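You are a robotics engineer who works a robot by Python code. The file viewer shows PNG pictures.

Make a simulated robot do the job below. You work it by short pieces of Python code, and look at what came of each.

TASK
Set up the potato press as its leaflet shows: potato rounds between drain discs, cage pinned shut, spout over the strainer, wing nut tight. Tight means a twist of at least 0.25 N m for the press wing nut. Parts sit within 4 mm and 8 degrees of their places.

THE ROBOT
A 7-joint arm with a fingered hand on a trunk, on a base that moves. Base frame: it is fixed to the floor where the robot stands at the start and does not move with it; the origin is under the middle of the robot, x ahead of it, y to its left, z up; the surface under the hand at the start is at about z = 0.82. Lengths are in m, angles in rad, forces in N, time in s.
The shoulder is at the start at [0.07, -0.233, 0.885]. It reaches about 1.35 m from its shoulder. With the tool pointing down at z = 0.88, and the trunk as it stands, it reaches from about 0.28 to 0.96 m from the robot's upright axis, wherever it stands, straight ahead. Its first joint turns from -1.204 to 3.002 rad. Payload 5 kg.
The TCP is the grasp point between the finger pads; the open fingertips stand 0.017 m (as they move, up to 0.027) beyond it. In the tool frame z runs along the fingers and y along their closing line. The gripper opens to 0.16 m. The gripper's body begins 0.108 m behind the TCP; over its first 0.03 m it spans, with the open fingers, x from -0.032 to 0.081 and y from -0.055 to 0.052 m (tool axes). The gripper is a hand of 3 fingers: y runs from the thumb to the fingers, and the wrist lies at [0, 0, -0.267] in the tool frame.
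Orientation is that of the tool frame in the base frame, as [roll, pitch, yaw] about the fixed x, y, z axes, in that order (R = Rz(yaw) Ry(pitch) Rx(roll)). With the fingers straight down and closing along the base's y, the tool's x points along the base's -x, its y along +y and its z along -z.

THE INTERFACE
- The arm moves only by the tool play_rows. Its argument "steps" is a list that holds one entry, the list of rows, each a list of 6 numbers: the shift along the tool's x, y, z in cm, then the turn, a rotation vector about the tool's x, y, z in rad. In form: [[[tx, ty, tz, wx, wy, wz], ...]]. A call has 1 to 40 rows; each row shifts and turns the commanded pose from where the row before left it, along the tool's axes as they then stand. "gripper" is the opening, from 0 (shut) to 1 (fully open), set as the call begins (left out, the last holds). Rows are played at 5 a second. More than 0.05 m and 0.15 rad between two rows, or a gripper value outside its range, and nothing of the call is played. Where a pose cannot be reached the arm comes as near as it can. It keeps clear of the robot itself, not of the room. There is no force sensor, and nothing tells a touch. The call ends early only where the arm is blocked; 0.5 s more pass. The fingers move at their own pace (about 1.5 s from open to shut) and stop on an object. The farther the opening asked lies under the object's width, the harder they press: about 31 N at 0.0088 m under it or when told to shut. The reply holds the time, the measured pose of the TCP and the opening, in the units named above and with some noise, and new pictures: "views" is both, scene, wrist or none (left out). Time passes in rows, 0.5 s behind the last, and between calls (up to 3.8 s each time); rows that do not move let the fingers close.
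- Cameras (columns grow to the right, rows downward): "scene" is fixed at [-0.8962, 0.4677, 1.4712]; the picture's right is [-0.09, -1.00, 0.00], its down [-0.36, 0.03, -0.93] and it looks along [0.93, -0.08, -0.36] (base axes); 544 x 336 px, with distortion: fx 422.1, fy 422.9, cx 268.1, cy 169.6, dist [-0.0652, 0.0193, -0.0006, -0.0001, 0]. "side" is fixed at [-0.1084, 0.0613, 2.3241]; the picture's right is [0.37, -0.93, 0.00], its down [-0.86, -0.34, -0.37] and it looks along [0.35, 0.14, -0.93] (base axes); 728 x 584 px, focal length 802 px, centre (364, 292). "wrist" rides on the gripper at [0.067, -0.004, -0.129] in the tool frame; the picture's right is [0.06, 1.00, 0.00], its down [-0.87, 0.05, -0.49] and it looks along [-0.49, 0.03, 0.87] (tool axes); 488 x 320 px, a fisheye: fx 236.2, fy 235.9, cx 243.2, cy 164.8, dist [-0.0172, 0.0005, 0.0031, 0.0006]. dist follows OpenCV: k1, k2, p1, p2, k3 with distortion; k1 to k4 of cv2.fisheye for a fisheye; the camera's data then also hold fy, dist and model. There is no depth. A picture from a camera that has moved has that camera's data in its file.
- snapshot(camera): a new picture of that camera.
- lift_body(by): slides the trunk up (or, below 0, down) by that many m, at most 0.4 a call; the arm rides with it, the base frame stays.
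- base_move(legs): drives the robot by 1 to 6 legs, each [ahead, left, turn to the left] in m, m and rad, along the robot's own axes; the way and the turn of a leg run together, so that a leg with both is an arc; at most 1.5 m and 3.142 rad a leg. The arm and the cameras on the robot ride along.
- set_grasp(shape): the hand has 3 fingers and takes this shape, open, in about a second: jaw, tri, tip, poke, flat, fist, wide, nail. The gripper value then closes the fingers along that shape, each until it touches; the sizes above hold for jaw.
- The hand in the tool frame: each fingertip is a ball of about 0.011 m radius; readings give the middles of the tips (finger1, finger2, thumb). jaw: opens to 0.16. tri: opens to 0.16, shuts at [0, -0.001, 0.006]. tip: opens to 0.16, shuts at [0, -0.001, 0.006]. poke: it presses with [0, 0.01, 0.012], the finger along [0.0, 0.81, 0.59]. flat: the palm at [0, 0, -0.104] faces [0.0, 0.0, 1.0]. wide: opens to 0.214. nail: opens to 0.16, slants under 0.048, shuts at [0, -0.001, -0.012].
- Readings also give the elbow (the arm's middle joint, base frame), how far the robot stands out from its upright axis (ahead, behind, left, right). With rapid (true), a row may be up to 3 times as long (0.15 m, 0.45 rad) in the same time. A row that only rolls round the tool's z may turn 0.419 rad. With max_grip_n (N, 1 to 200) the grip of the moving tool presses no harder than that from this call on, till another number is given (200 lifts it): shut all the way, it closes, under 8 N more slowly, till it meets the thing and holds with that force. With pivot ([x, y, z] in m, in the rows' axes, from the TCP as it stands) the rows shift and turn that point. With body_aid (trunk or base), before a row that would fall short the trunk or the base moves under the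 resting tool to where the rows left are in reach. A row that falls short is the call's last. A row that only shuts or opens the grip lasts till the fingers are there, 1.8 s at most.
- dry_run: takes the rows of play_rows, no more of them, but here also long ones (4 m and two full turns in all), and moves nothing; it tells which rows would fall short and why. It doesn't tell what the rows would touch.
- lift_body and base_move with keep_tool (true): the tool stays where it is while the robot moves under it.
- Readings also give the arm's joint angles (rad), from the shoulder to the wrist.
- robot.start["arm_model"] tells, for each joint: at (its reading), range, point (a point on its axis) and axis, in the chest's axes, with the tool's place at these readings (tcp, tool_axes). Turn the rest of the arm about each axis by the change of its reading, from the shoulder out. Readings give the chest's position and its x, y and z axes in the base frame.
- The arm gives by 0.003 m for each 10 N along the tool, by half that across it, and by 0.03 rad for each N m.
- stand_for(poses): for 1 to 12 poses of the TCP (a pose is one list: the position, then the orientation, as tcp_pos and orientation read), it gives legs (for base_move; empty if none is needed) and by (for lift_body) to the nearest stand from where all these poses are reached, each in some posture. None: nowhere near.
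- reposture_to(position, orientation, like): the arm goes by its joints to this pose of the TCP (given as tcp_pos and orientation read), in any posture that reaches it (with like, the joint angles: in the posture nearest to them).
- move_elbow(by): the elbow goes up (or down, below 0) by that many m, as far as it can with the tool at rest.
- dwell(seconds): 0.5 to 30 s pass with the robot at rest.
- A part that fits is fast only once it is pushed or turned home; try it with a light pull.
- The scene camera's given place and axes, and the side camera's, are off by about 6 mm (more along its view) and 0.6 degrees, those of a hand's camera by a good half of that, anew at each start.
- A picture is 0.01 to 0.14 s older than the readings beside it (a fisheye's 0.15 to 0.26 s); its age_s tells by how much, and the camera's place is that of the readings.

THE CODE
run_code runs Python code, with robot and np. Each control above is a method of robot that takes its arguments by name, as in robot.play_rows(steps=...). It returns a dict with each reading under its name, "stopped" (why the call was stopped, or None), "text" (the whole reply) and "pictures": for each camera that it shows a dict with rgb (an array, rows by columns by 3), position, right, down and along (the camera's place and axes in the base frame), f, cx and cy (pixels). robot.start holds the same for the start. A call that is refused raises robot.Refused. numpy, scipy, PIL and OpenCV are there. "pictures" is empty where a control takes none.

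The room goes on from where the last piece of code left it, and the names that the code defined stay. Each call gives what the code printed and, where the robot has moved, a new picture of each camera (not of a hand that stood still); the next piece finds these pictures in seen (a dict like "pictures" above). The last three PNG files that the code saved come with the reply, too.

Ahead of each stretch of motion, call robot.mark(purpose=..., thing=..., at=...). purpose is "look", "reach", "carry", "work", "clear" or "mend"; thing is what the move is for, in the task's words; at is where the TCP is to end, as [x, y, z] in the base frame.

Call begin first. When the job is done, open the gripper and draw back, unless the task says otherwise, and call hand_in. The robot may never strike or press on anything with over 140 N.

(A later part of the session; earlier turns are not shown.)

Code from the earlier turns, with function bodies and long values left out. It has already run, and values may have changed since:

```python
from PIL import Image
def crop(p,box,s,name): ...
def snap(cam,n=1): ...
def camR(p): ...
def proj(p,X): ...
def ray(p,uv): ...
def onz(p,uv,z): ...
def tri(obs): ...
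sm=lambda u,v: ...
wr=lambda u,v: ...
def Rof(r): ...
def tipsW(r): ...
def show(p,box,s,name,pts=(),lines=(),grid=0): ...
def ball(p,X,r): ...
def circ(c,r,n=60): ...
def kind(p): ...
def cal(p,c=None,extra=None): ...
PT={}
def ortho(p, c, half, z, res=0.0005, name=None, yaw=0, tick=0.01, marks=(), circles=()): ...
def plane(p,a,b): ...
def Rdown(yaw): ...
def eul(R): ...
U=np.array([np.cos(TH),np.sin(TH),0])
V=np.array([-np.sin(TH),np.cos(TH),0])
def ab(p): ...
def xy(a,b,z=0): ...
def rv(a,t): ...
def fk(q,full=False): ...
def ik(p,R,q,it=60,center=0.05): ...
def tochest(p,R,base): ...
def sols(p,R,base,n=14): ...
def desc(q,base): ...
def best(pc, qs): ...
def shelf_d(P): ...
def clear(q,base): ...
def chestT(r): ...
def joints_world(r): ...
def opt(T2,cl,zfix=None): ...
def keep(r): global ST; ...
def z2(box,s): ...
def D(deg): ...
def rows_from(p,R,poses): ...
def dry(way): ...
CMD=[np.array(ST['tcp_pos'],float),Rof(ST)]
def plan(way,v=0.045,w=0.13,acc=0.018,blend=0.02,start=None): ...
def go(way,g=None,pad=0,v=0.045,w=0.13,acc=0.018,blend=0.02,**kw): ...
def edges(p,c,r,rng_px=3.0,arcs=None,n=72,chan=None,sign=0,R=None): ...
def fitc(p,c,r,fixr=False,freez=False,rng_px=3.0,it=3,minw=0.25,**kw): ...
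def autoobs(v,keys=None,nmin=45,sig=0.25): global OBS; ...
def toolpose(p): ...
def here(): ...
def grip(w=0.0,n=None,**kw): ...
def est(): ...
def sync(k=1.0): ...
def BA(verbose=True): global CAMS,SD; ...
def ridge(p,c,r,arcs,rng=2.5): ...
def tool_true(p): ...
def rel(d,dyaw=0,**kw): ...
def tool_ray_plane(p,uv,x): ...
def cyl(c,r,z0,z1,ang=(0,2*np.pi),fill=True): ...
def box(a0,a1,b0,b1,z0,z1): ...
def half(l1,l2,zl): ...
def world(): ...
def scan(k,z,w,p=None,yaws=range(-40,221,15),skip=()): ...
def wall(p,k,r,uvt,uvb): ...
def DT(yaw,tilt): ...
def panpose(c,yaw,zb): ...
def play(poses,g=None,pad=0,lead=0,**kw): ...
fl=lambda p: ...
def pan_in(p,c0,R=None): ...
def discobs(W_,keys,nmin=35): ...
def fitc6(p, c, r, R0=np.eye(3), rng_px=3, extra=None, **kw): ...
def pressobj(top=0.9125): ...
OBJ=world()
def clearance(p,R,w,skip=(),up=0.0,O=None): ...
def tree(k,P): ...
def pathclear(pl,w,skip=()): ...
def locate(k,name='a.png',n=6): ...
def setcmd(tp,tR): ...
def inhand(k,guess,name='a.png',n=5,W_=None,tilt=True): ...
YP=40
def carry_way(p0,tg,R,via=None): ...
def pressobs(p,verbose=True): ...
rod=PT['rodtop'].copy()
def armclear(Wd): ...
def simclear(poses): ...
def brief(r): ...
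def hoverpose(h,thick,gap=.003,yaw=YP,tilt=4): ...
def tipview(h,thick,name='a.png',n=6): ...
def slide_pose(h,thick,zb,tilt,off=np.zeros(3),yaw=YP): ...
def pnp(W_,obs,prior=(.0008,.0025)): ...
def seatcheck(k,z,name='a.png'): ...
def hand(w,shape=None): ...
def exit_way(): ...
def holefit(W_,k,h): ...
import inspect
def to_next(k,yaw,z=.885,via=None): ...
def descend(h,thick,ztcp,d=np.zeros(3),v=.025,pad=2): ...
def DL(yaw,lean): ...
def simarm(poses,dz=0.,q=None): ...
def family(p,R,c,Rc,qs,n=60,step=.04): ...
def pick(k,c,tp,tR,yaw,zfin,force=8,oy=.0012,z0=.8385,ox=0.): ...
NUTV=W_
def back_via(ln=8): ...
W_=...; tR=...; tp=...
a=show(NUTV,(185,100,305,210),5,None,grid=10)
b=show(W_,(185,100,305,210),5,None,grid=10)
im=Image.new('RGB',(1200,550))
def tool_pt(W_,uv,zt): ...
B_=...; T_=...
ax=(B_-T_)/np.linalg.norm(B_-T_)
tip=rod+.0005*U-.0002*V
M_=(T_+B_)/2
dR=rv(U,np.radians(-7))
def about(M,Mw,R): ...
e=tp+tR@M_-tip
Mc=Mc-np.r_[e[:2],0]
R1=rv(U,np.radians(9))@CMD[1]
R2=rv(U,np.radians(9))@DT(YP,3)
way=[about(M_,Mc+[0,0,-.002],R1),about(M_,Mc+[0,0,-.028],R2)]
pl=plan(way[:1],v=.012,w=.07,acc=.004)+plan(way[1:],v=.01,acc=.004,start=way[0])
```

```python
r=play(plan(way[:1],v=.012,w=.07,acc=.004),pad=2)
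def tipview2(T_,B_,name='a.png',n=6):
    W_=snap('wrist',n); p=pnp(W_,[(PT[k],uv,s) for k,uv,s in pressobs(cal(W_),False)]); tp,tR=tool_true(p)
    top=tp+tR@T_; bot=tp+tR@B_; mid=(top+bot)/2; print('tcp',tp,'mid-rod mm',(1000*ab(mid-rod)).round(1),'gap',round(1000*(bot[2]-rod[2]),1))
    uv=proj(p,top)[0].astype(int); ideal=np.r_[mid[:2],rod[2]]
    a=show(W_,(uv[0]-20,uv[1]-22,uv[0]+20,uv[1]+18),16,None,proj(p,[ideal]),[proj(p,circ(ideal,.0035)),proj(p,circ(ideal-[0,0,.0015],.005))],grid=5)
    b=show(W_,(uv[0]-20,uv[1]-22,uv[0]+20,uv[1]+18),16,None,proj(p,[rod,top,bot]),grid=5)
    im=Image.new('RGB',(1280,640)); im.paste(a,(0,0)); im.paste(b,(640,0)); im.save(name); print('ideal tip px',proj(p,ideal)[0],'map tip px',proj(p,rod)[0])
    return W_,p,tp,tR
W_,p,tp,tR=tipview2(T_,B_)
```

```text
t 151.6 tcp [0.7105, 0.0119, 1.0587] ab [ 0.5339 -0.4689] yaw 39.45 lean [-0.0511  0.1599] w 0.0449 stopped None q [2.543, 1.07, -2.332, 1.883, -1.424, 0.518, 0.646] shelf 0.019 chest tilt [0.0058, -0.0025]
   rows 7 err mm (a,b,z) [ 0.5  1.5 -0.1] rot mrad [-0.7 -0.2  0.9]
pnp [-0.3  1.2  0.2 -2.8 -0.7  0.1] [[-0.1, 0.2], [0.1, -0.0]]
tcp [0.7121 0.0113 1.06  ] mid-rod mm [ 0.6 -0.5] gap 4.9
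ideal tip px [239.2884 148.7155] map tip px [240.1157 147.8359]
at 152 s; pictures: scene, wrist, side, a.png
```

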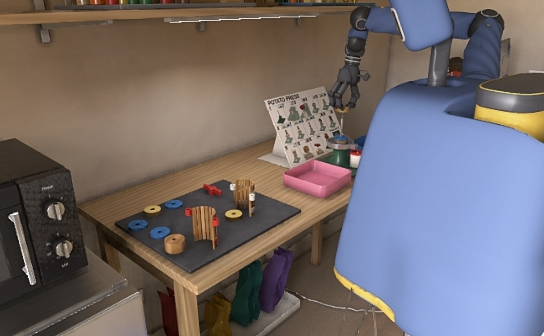

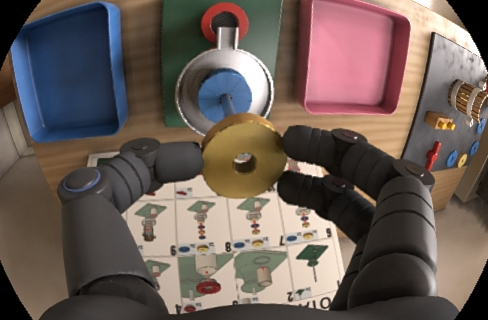

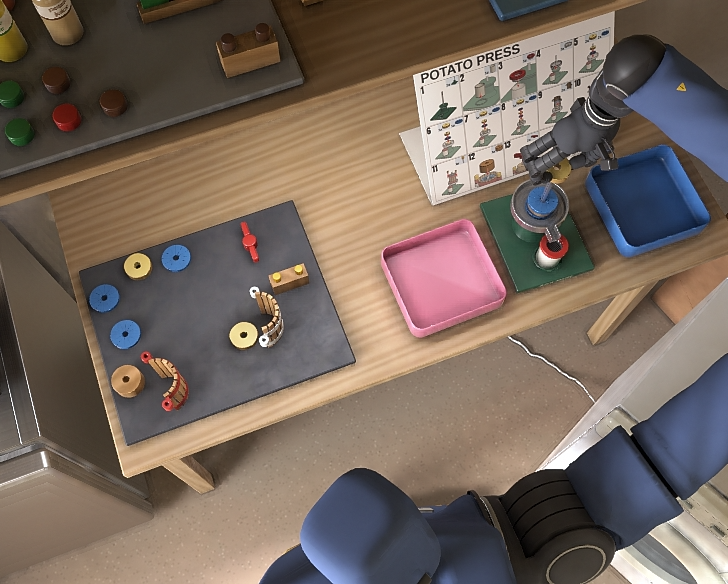

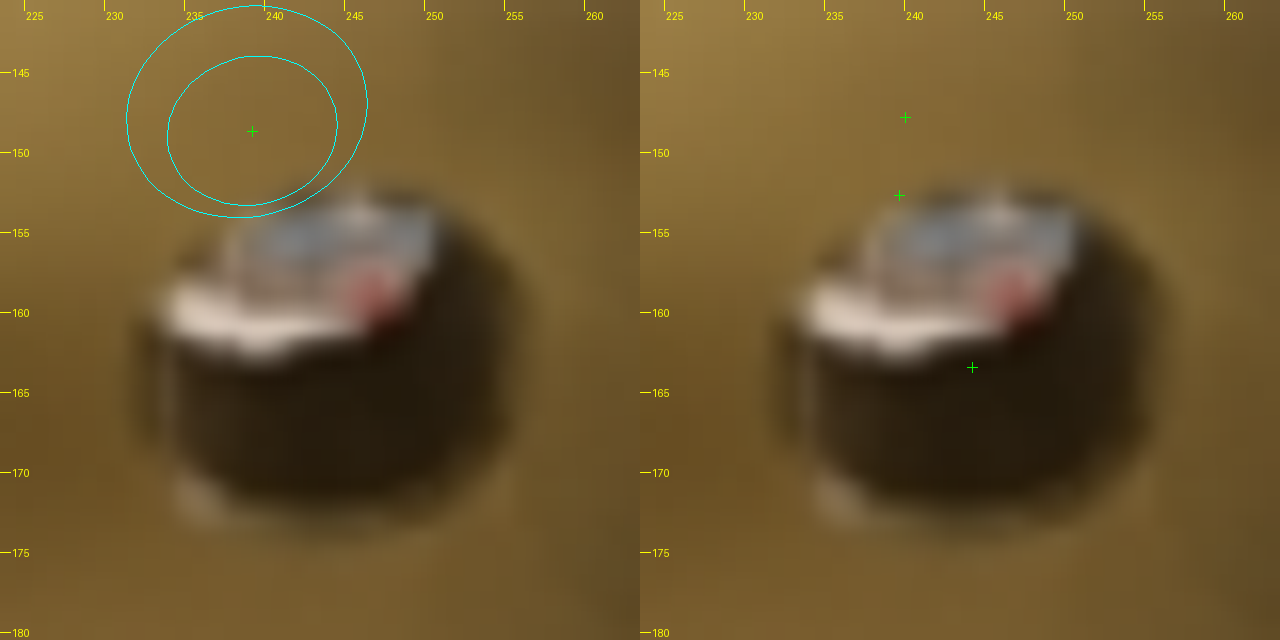

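```python
p2,R2=way[1]; r=go([(p2-.0003*U+.0003*V,R2)],v=.01,acc=.004,pad=2)
W_=snap('wrist',4); show(W_,(165,85,335,225),6,'a.png',grid=10); print(ST['fingertips'])
```

```text
t 153.1 tcp [0.7103, 0.0121, 1.0328] ab [ 0.5339 -0.4686] yaw 39.51 lean [-0.0613  0.1503] w 0.0449 stopped None q [2.517, 1.073, -2.349, 1.895, -1.391, 0.499, 0.658] shelf 0.024 chest tilt [0.0059, -0.0024]
   rows 7 err mm (a,b,z) [ 0.7  1.5 -0. ] rot mrad [-1.7 -3.3 -0.9]
[[0.0154, 0.0296, -0.0124], [-0.015, 0.0309, -0.0119], [0.0005, -0.0362, -0.0116]]
at 153 s; pictures: scene, wrist, side, a.png
```

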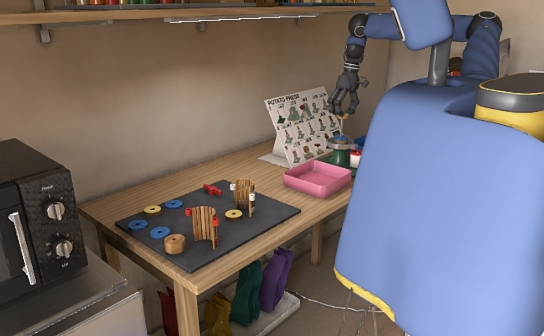

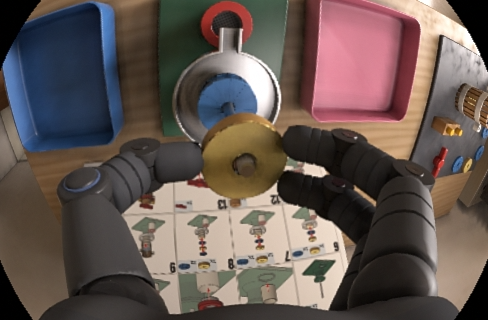

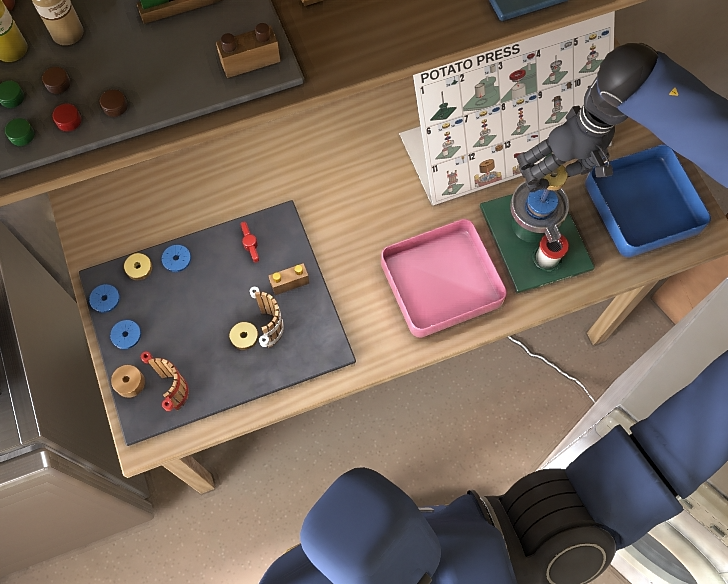

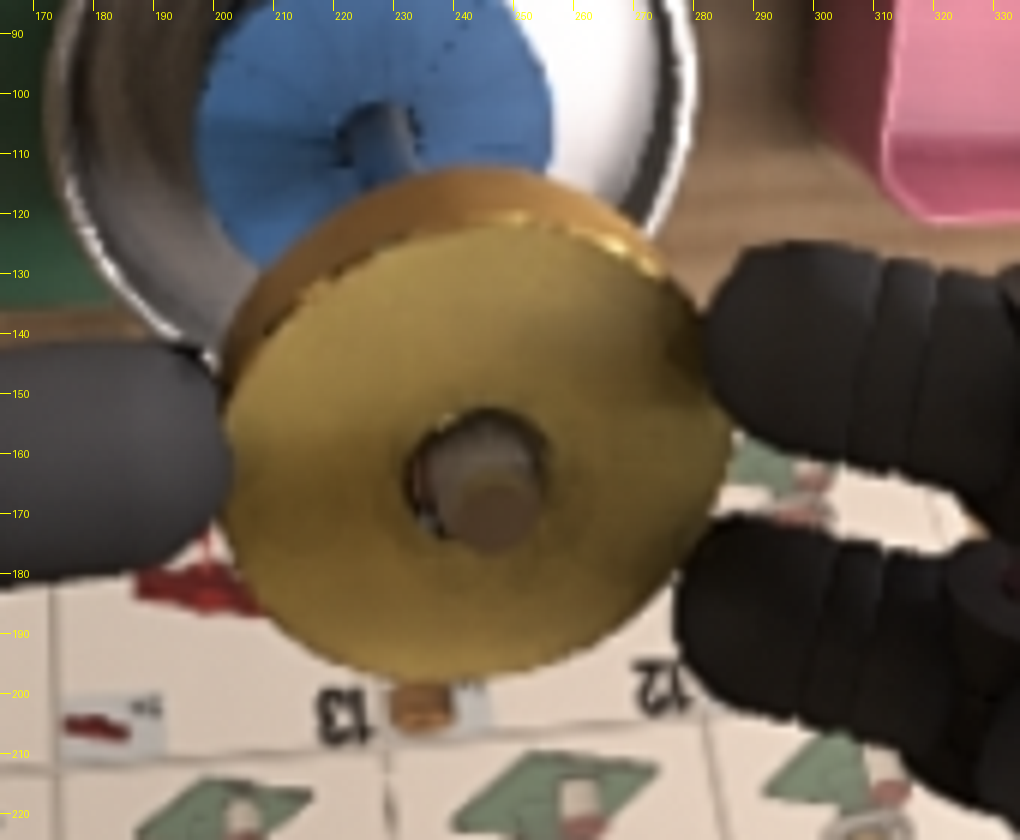

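```python
Mc=CMD[0]+CMD[1]@M_; R3=rv(U,np.radians(10))@DT(YP,2)
r=go([about(M_,np.r_[Mc[:2],.9535],R3)],v=.025,acc=.008,pad=2)
W_=snap('wrist',4); show(W_,(150,40,340,240),4,'b.png',grid=10)
if not r['stopped'] and abs(r['tcp_pos'][2]-CMD[0][2])<.004:
    robot.mark(purpose='clear',thing='second potato round',at=[float(x) for x in CMD[0]])
    r=play([],g=.060,pad=3)
    W_=seatcheck('y3',.954)
```

```text
t 154.8 tcp [0.7097, 0.0112, 0.9545] ab [ 0.5329 -0.4689] yaw 39.51 lean [-0.0844  0.1504] w 0.0449 stopped None q [2.412, 1.107, -2.368, 1.922, -1.304, 0.426, 0.675] shelf 0.07 chest tilt [0.006, -0.0025]
   rows 8 err mm (a,b,z) [-0.3  1.2  0.9] rot mrad [-4.  -3.3 -3.2]
t 156.6 tcp [0.7092, 0.012, 0.9531] ab [ 0.533 -0.468] yaw 39.51 lean [-0.0847  0.1476] w 0.0595 stopped None q [2.412, 1.107, -2.368, 1.922, -1.304, 0.426, 0.675] shelf 0.072 chest tilt [0.0057, -0.0025]
   rows 3 err mm (a,b,z) [-0.1  2.2 -0.5] rot mrad [-5.9 -1.2 -3.2]
seated at [0.7107 0.0081 0.9627] expected z 0.954 0.29 29
at 157 s; pictures: scene, wrist, side, b.png, a.png
```

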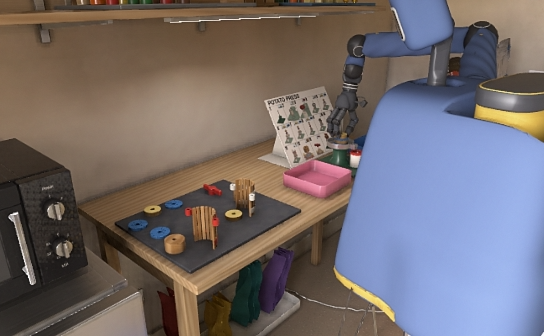

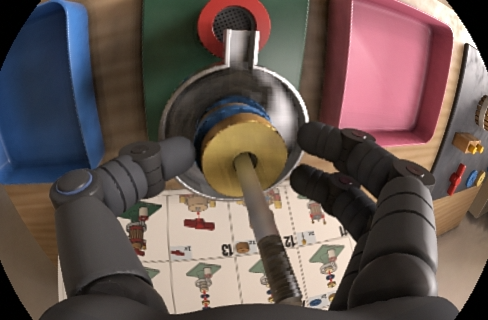

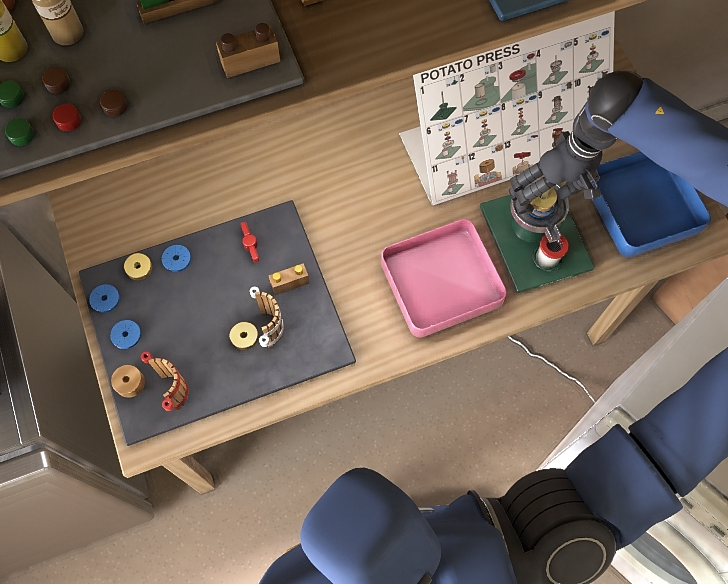

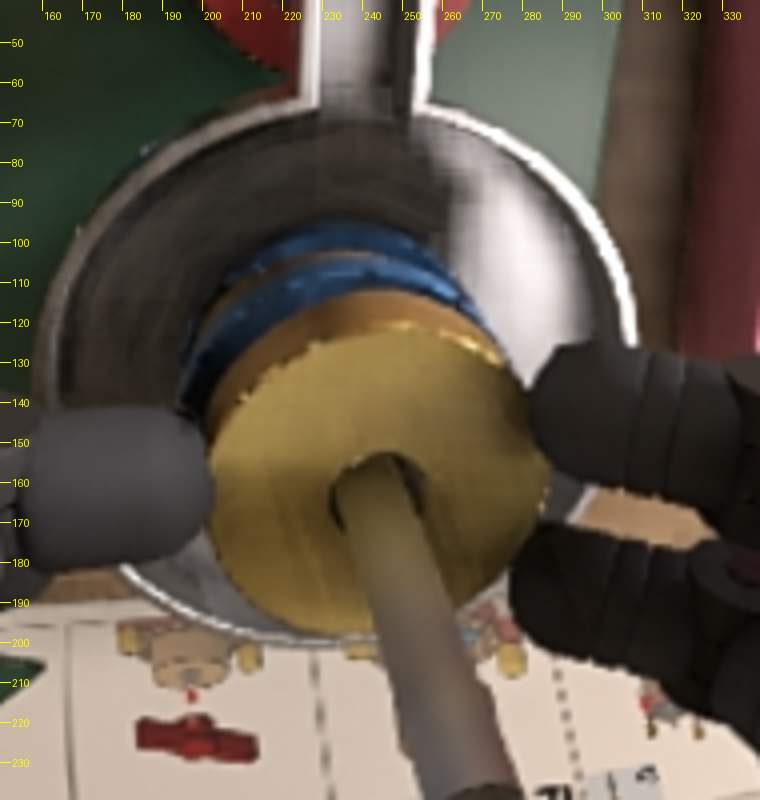

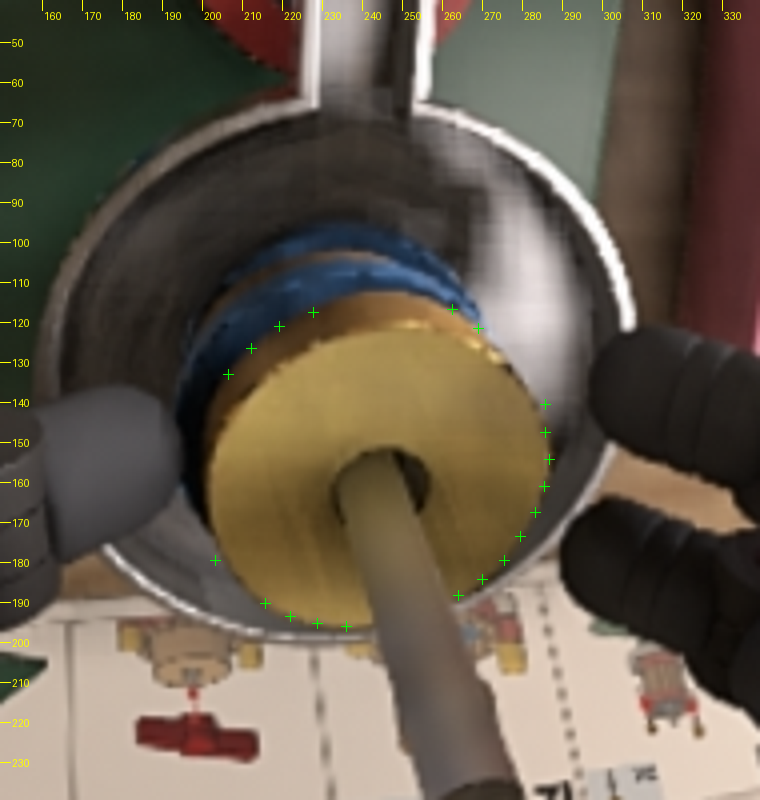

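```python
W_=snap('wrist',6); p=pnp(W_,[(PT[k],uv,s) for k,uv,s in pressobs(cal(W_),False)])
C=lambda z,r:proj(p,circ(np.r_[rod[:2],z],r))
a=show(W_,(180,85,300,205),6,None,lines=[C(.954,.0266),C(.954,.0068),C(.941,.0289),C(.9205,.0289)],grid=10); b=show(W_,(180,85,300,205),6,None,grid=10)
im=Image.new('RGB',(1440,720)); im.paste(a,(0,0)); im.paste(b,(720,0)); im.save('a.png')
S_=snap('scene',8); ps=cal(S_); uv=proj(ps,np.r_[rod[:2],.94])[0].astype(int); show(S_,(uv[0]-25,uv[1]-25,uv[0]+25,uv[1]+20),16,'b.png',grid=10)
```

```text
pnp [-1.4  0.3  0.  -0.5 -1.7 -0.2] [[-0.1, 0.0]]
at 157 s; pictures: a.png, b.png
```

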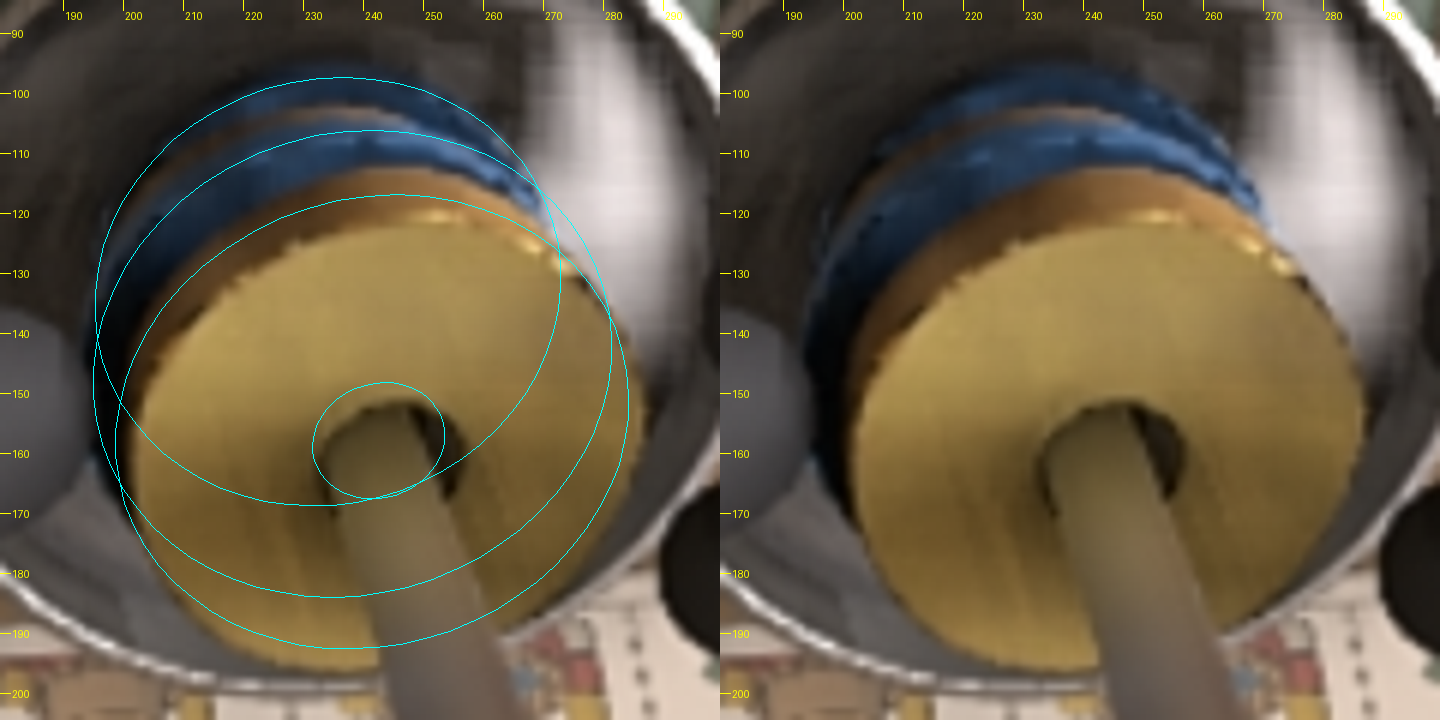

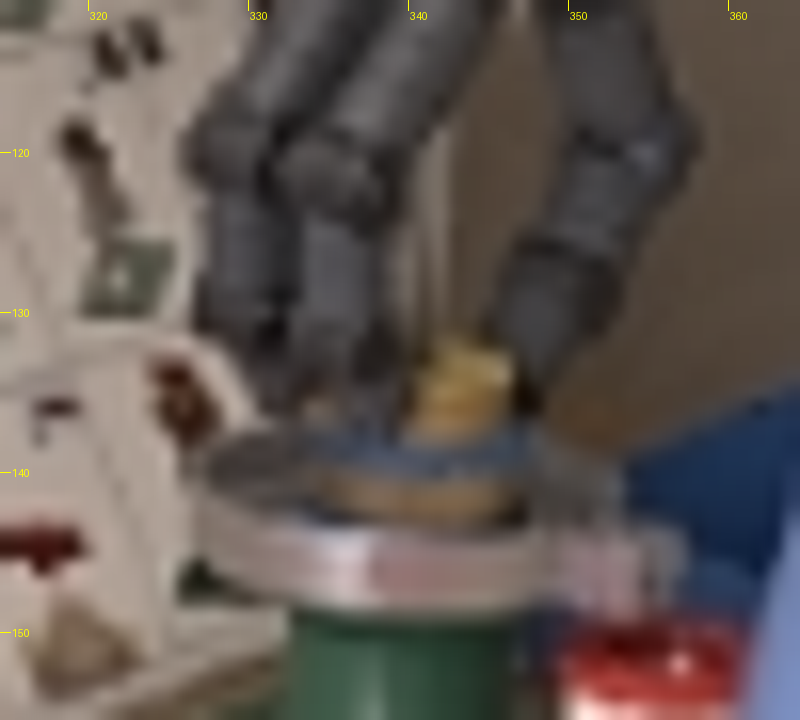

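```python
r=play([(CMD[0]-.002*V,CMD[1])],g=.069,pad=2)
W_=snap('wrist',6); p=pnp(W_,[(PT[k],uv,s) for k,uv,s in pressobs(cal(W_),False)]); print(ST['fingertips'])
a=show(W_,(180,85,300,205),6,None,lines=[C(.954,.0266),C(.954,.0068),C(.941,.0289),C(.9205,.0289)],grid=10); b=show(W_,(180,85,300,205),6,None,grid=10)
im=Image.new('RGB',(1440,720)); im.paste(a,(0,0)); im.paste(b,(720,0)); im.save('a.png')
S_=snap('scene',8); ps=cal(S_); uv=proj(ps,np.r_[rod[:2],.94])[0].astype(int); show(S_,(uv[0]-25,uv[1]-25,uv[0]+25,uv[1]+20),16,'b.png',grid=10)
```

```text
t 157.7 tcp [0.7095, 0.0082, 0.952] ab [ 0.5307 -0.471 ] yaw 39.51 lean [-0.0838  0.1497] w 0.0691 stopped None q [2.412, 1.11, -2.37, 1.92, -1.306, 0.424, 0.67] shelf 0.073 chest tilt [0.0059, -0.0025]
   rows 3 err mm (a,b,z) [-2.5  1.1 -1.6] rot mrad [-5.  -3.2 -3.2]
pnp [-0.1  0.   0.  -0.  -0.2 -0.1] [[-0.0, 0.0]]
[[0.0154, 0.0447, 0.0034], [-0.015, 0.045, 0.004], [0.0, -0.0455, 0.0034]]
at 158 s; pictures: scene, wrist, side, a.png, b.png
```

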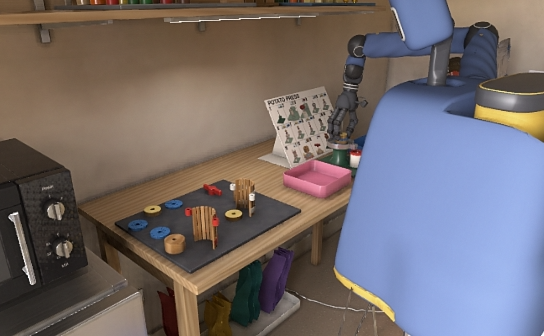

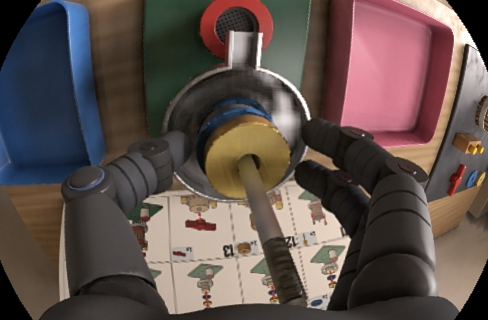

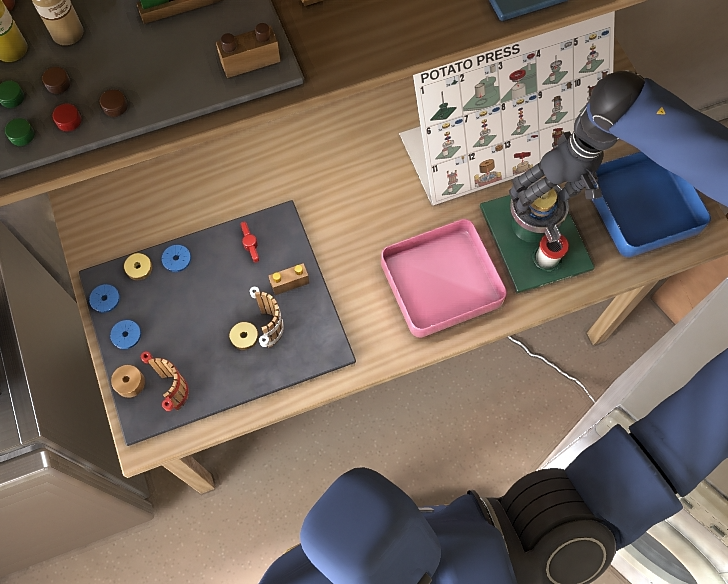

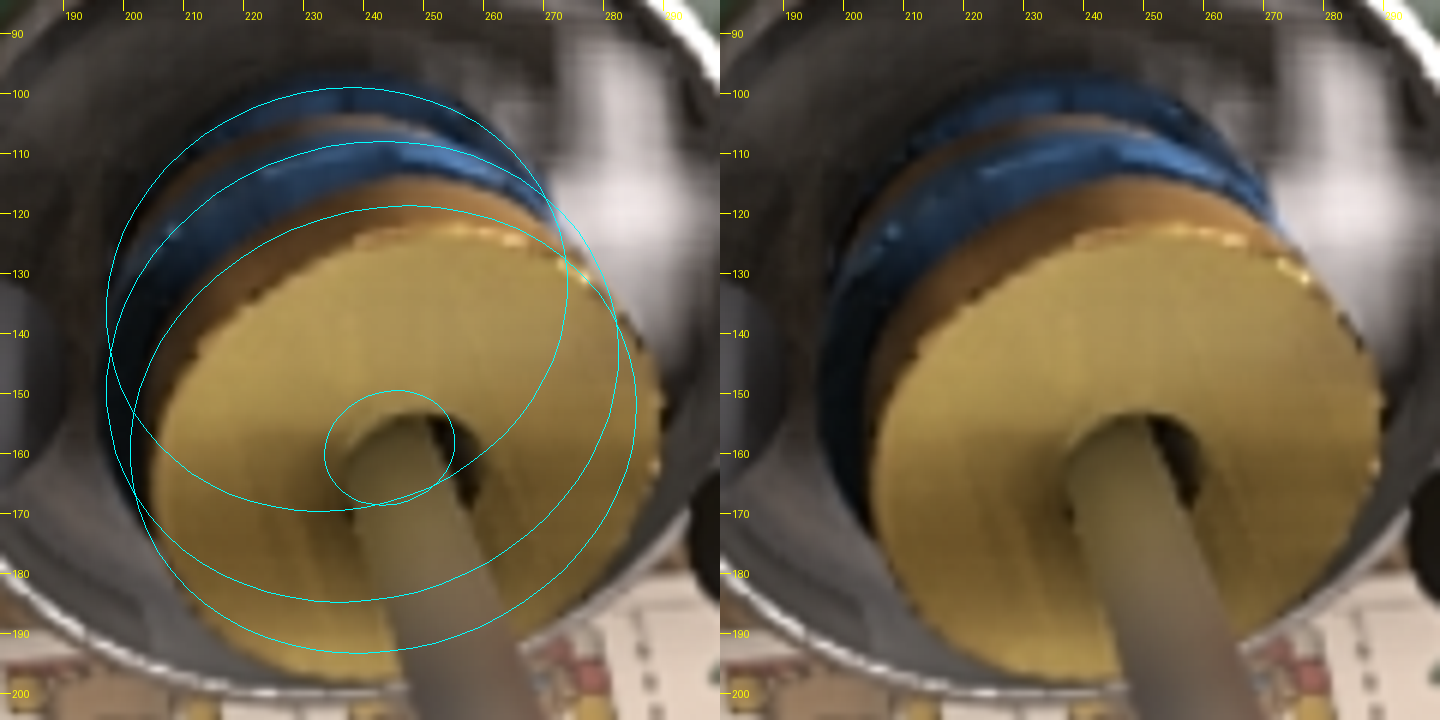

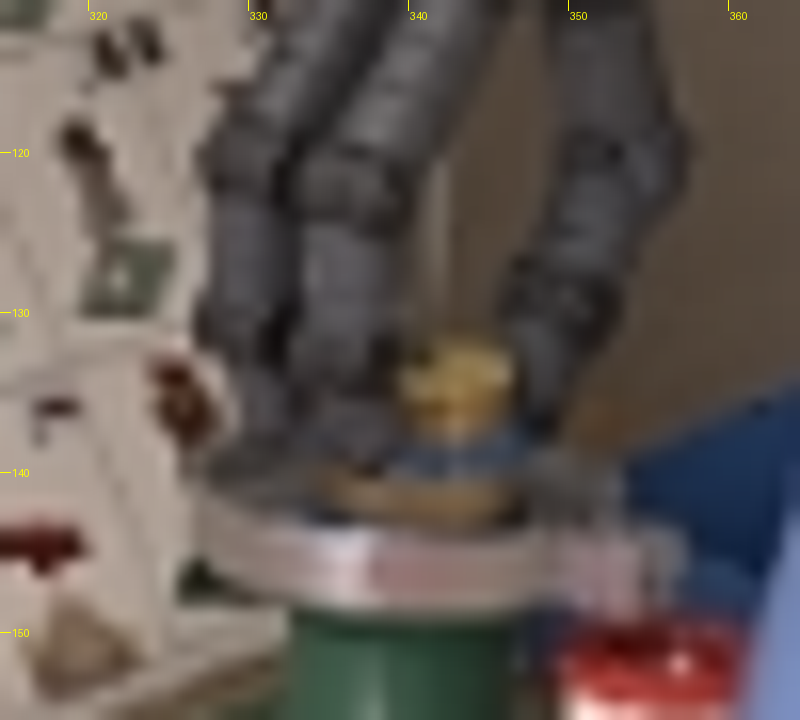

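```python
OBJ.update(pressobj(.956)); sync(.7)
p0=CMD[0]
way=[(p0-.022*U+[0,0,.009],rv(U,np.radians(6))@DT(YP,1)),(xy(.468,-.465,.97),D(YP+2))]
pl=plan(way,v=.03,acc=.012,blend=.008); print(pathclear(pl,.069),simclear(pl)[0])
r=play(pl,pad=1)
W_=snap('wrist',6); p=pnp(W_,[(PT[k],uv,s) for k,uv,s in pressobs(cal(W_),False)])
uv=proj(p,np.r_[rod[:2],.945])[0].astype(int); bx=(uv[0]-50,uv[1]-50,uv[0]+50,uv[1]+50)
a=show(W_,bx,7,None,lines=[C(.954,.0266),C(.954,.0068),C(.941,.0289)],grid=10); b=show(W_,bx,7,None,grid=10)
im=Image.new('RGB',(1400,700)); im.paste(a,(0,0)); im.paste(b,(700,0)); im.save('a.png')
S_=snap('scene',8); ps=cal(S_); uv=proj(ps,np.r_[rod[:2],.94])[0].astype(int); show(S_,(uv[0]-25,uv[1]-25,uv[0]+25,uv[1]+20),16,'b.png',grid=10)
```

```text
[(0.0026, 'stack'), (0.0043, 'stack'), (0.014, 'stack'), (0.0273, 'stack')] [0.07  0.074 0.083 0.089]
t 159.0 tcp [0.6598, -0.0288, 0.9715] ab [ 0.469  -0.4649] yaw 41.92 lean [-0.0074  0.0022] w 0.0691 stopped None q [2.519, 1.1, -2.405, 2.082, -1.429, 0.358, 0.733] shelf 0.087 chest tilt [0.0057, -0.0025]
   rows 5 err mm (a,b,z) [1.  0.1 1.5] rot mrad [ 6.6  4.  -1.5]
pnp [-0.9  0.2 -0.3 -0.4 -1.9  1.8] [[-0.4, 0.1], [0.4, -0.1]]
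at 159 s; pictures: scene, wrist, side, a.png, b.png
```

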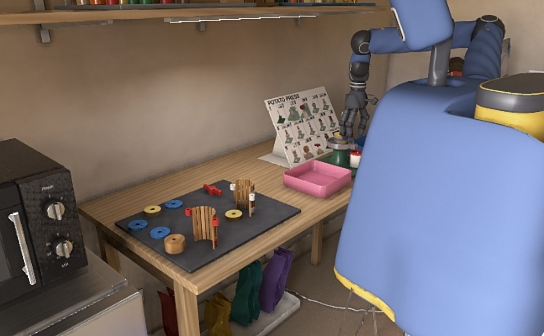

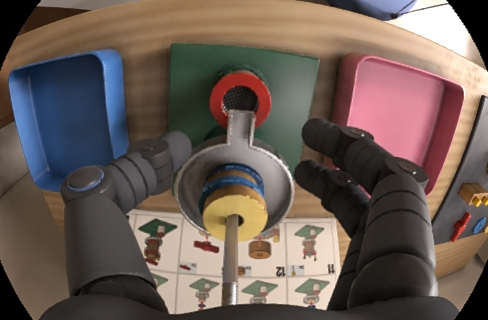

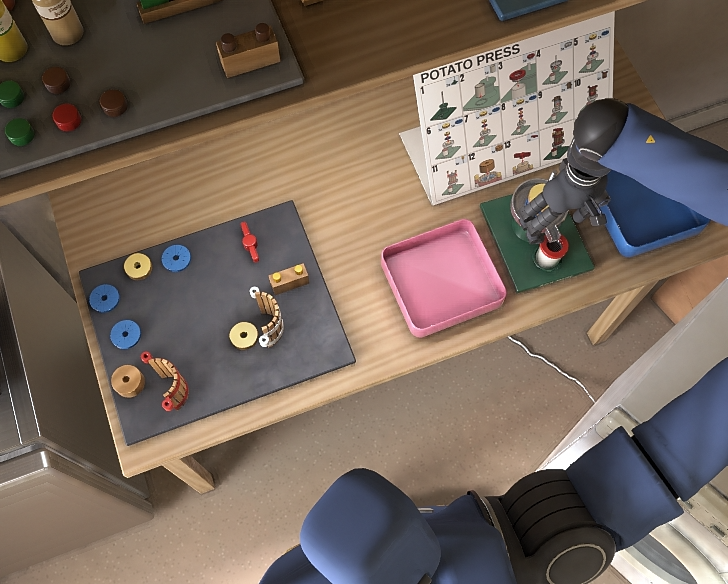

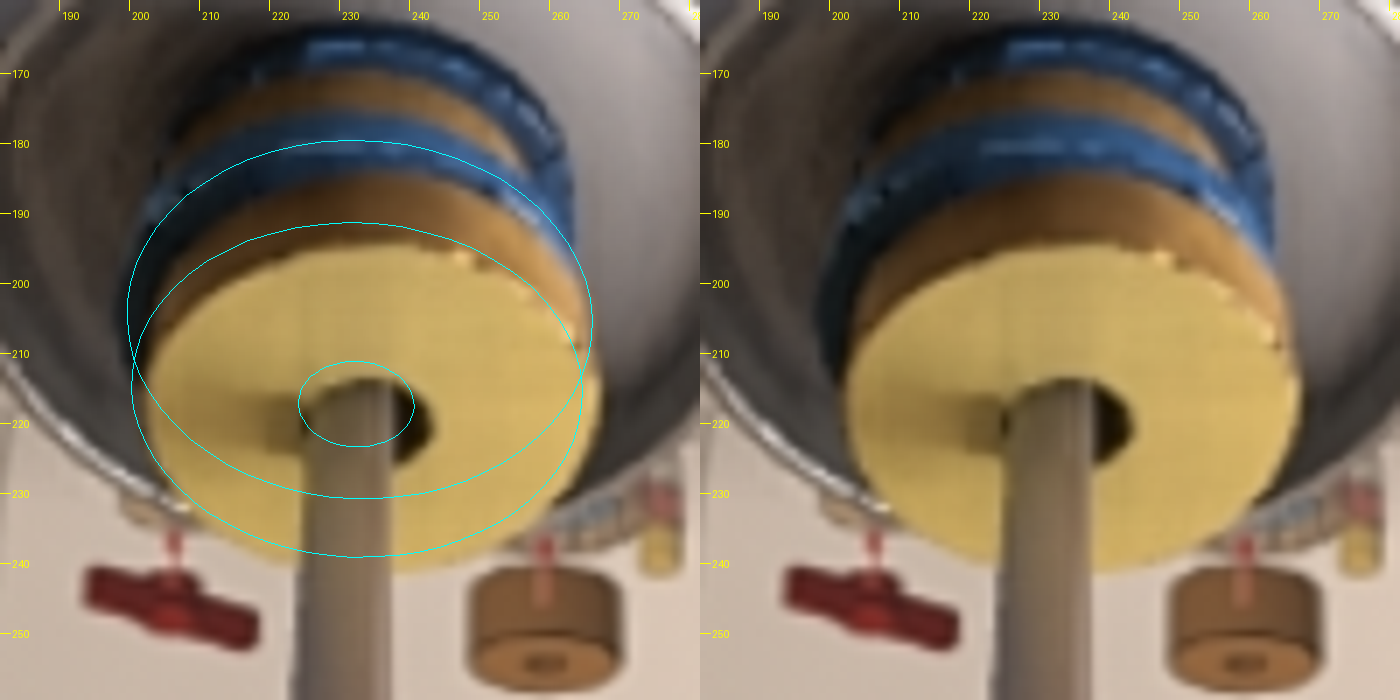

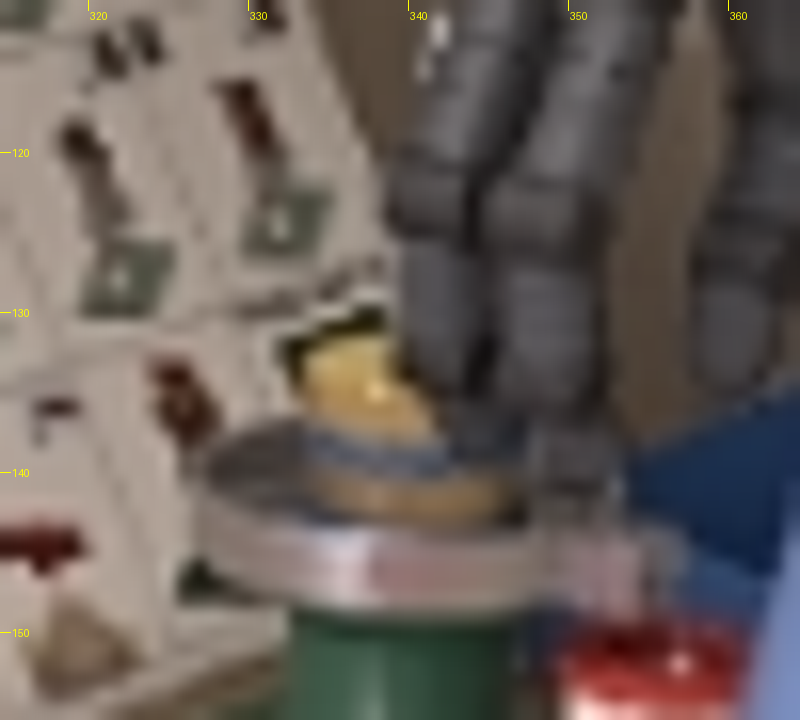

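```python
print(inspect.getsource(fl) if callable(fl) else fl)
def out_via(ln=8): return [(xy(.56,-.17,.94),DL(80,ln)),(xy(.70,-.03,.890),DL(110,ln)),(xy(.715,.10,.886),DL(120,ln*.9))]
P=np.r_[PT['b2'][:2],.866]; sync(.7)
way=[(xy(.46,-.35,.965),D(YP+12))]+out_via()+[(xy(.719,.20,.878),DL(133,2)),(P,D(135))]; pl=plan(way); sc,q=simclear(pl); pc=pathclear(pl,.06); print(len(pl),sc[-10:],q); print(pc)
if sc.min()>=.011 and min(c[0] for c in pc)>.013:
    robot.mark(purpose='reach',thing='third drain disc',at=[float(x) for x in PT['b2']])
    r=play(pl,g=.058,pad=2)
    W_,p,tp,tR,c=locate('b2')
```

```text
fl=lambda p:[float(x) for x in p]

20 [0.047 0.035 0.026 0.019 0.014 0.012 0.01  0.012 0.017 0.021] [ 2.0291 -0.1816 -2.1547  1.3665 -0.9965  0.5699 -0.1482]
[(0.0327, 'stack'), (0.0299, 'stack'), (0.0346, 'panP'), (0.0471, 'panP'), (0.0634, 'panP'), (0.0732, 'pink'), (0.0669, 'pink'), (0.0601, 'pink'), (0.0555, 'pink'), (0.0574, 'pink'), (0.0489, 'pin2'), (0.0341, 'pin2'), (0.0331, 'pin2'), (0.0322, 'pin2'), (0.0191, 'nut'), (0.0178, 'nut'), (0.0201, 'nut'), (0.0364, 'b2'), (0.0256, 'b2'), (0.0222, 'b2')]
at 159 s; pictures: none, as the robot has not moved
```

```python
def out_via(ln=8): return [(xy(.56,-.17,.94),DL(80,ln)),(xy(.695,-.03,.890),DL(110,ln)),(xy(.708,.10,.884),DL(120,ln))]
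way=[(xy(.46,-.35,.965),D(YP+12))]+out_via()+[(xy(.715,.19,.876),DL(133,3)),(P,D(135))]; pl=plan(way); sc,q=simclear(pl); pc=pathclear(pl,.06); print(len(pl),sc[-10:],q); print(pc[-10:])
if sc.min()>=.011 and min(c[0] for c in pc)>.013:
    robot.mark(purpose='reach',thing='third drain disc',at=fl(PT['b2']))
    r=play(pl,g=.058,pad=2)
    W_,p,tp,tR,c=locate('b2')
```

```text
20 [0.048 0.037 0.027 0.021 0.016 0.014 0.011 0.013 0.018 0.021] [ 2.0284 -0.1813 -2.1536  1.3662 -0.998   0.5691 -0.1491]
[(0.0485, 'pin2'), (0.0316, 'pin2'), (0.0291, 'pin2'), (0.0268, 'pin2'), (0.019, 'nut'), (0.0159, 'nut'), (0.0194, 'nut'), (0.0357, 'b2'), (0.0245, 'b2'), (0.0222, 'b2')]
t 164.2 tcp [0.3731, 0.6591, 0.8621] ab [0.7193 0.237 ] yaw 134.97 lean [ 0.0011 -0.0017] w 0.0575 stopped None q [2.028, -0.168, -2.145, 1.382, -1.005, 0.553, -0.15] shelf 0.021 chest tilt [0.0043, 0.0026]
   rows 22 err mm (a,b,z) [-0.  -0.  -3.9] rot mrad [-2.   0.3 -0.6]
b2 shift from map mm [ 1.9 -0.3] 0.22 64
pnp [ 0.8  1.2  0.8 -0.9  0.3 -0.4] [[0.1, 0.2], [-0.2, -0.1], [-0.0, -0.1], [0.1, 0.0]]
  fit [0.3733 0.6591 0.8372] r 28.93 0.25 63 freez [0.3733 0.6591 0.8373] tcp [0.3722 0.6581 0.863 ] read [0.3731, 0.6591, 0.8621] in tool [ 0.0001 -0.0016  0.0258]
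at 164 s; pictures: scene, wrist, side, a.png
```

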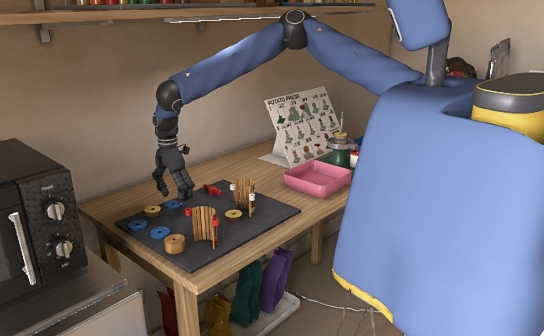

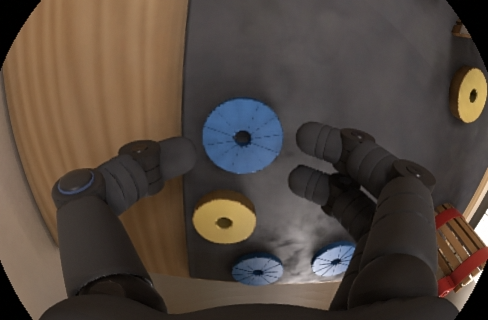

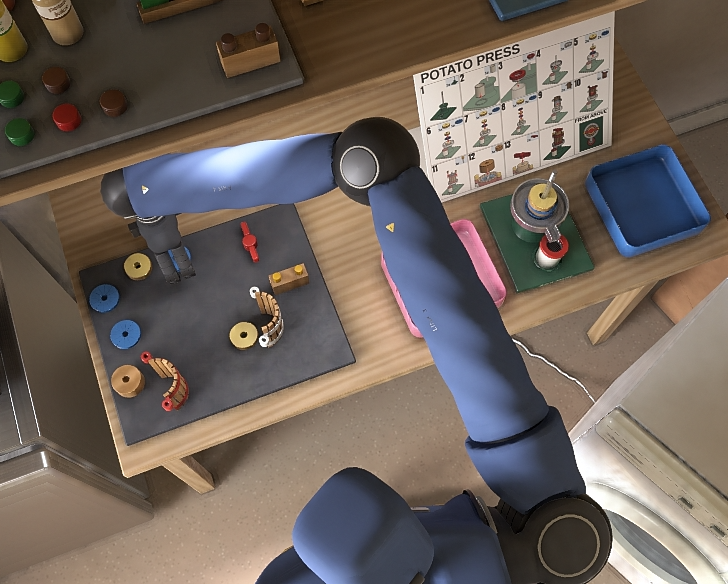

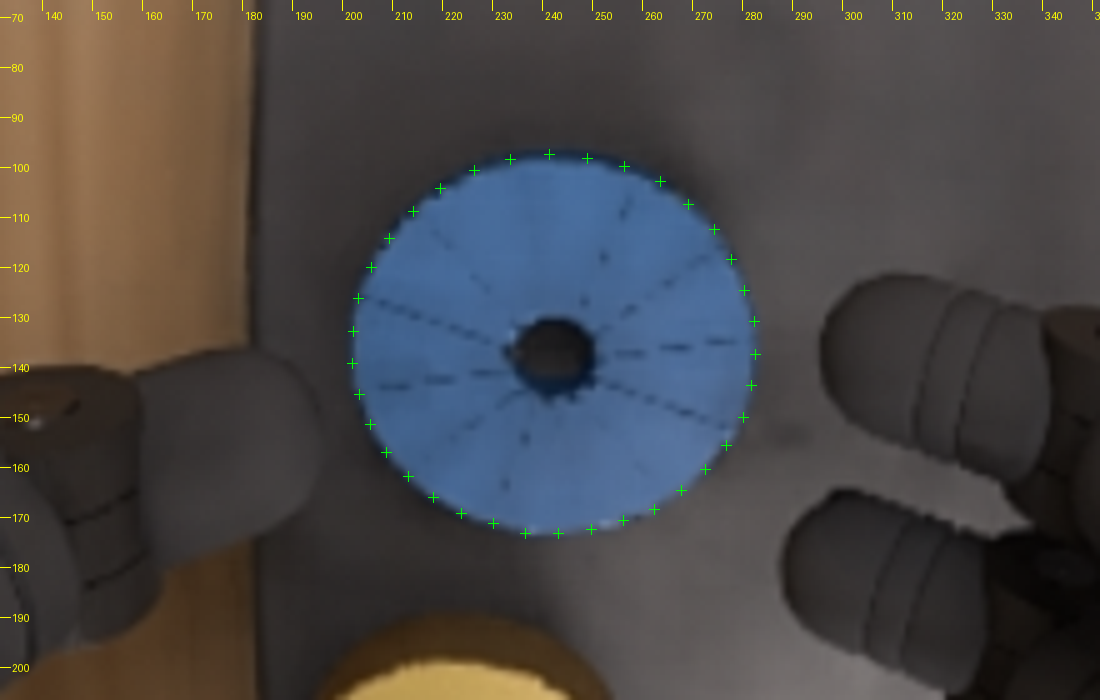

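```python
h,W_=pick('b2',c,tp,tR,135,.836)
if ST['width']>.04 and h[2]<.0028:
    robot.mark(purpose='carry',thing='third drain disc',at=fl(np.r_[rod[:2],.965]))
    r=rel([0,0,.028],v=.008,acc=.004,pad=1)
    h2,W2=inhand('b2',h,'b.png'); hh,E=holefit(W2,'b2',h)
```

```text
t 165.3 tcp [0.3761, 0.6603, 0.84] ab [0.7224 0.2359] yaw 134.97 lean [ 0.0025 -0.0003] w 0.0576 stopped None q [1.998, -0.175, -2.155, 1.372, -0.995, 0.529, -0.152] shelf 0.028 chest tilt [0.0042, 0.0024]
   rows 5 err mm (a,b,z) [ 1.7 -1.1  1.5] rot mrad [-1.9 -1.7 -0.6]
[[0.0147, 0.0395, -0.0044], [-0.0152, 0.0385, -0.0044], [-0.0001, -0.0408, -0.0058]]
t 166.5 tcp [0.3741, 0.6582, 0.837] ab [0.7195 0.2357] yaw 134.97 lean [ 0.0025 -0.0003] w 0.0461 stopped None q [1.995, -0.175, -2.155, 1.375, -0.995, 0.524, -0.15] shelf 0.03 chest tilt [0.0041, 0.0024]
   rows 5 err mm (a,b,z) [-1.2 -1.3  1. ] rot mrad [-1.9 -1.7 -0.6]
[[0.0156, 0.0322, -0.0117], [-0.0158, 0.0317, -0.0117], [0.0001, -0.0368, -0.0099]]
  in tool mm [-0.3 -0.7  0.1] tilt(tool) [ 0.027 -0.001] 0.13 53 world [0.374  0.6601 0.8381]
t 167.9 tcp [0.3743, 0.6581, 0.8627] ab [0.7195 0.2355] yaw 134.97 lean [ 0.0011 -0.0017] w 0.0457 stopped None q [2.03, -0.171, -2.15, 1.379, -1.0, 0.559, -0.15] shelf 0.021 chest tilt [0.0043, 0.0025]
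   rows 6 err mm (a,b,z) [-1.1 -1.5 -1.3] rot mrad [-2.   0.3 -0.6]
  in tool mm [-0.2 -0.4  1.5] tilt(tool) [0.09  0.001] 0.26 46 world [0.3753 0.6593 0.8615]
  hole in tool mm [-0.2 -0.8  0.1] r 5.96 0.18 35
at 168 s; pictures: scene, wrist, side, a.png, b.png
```

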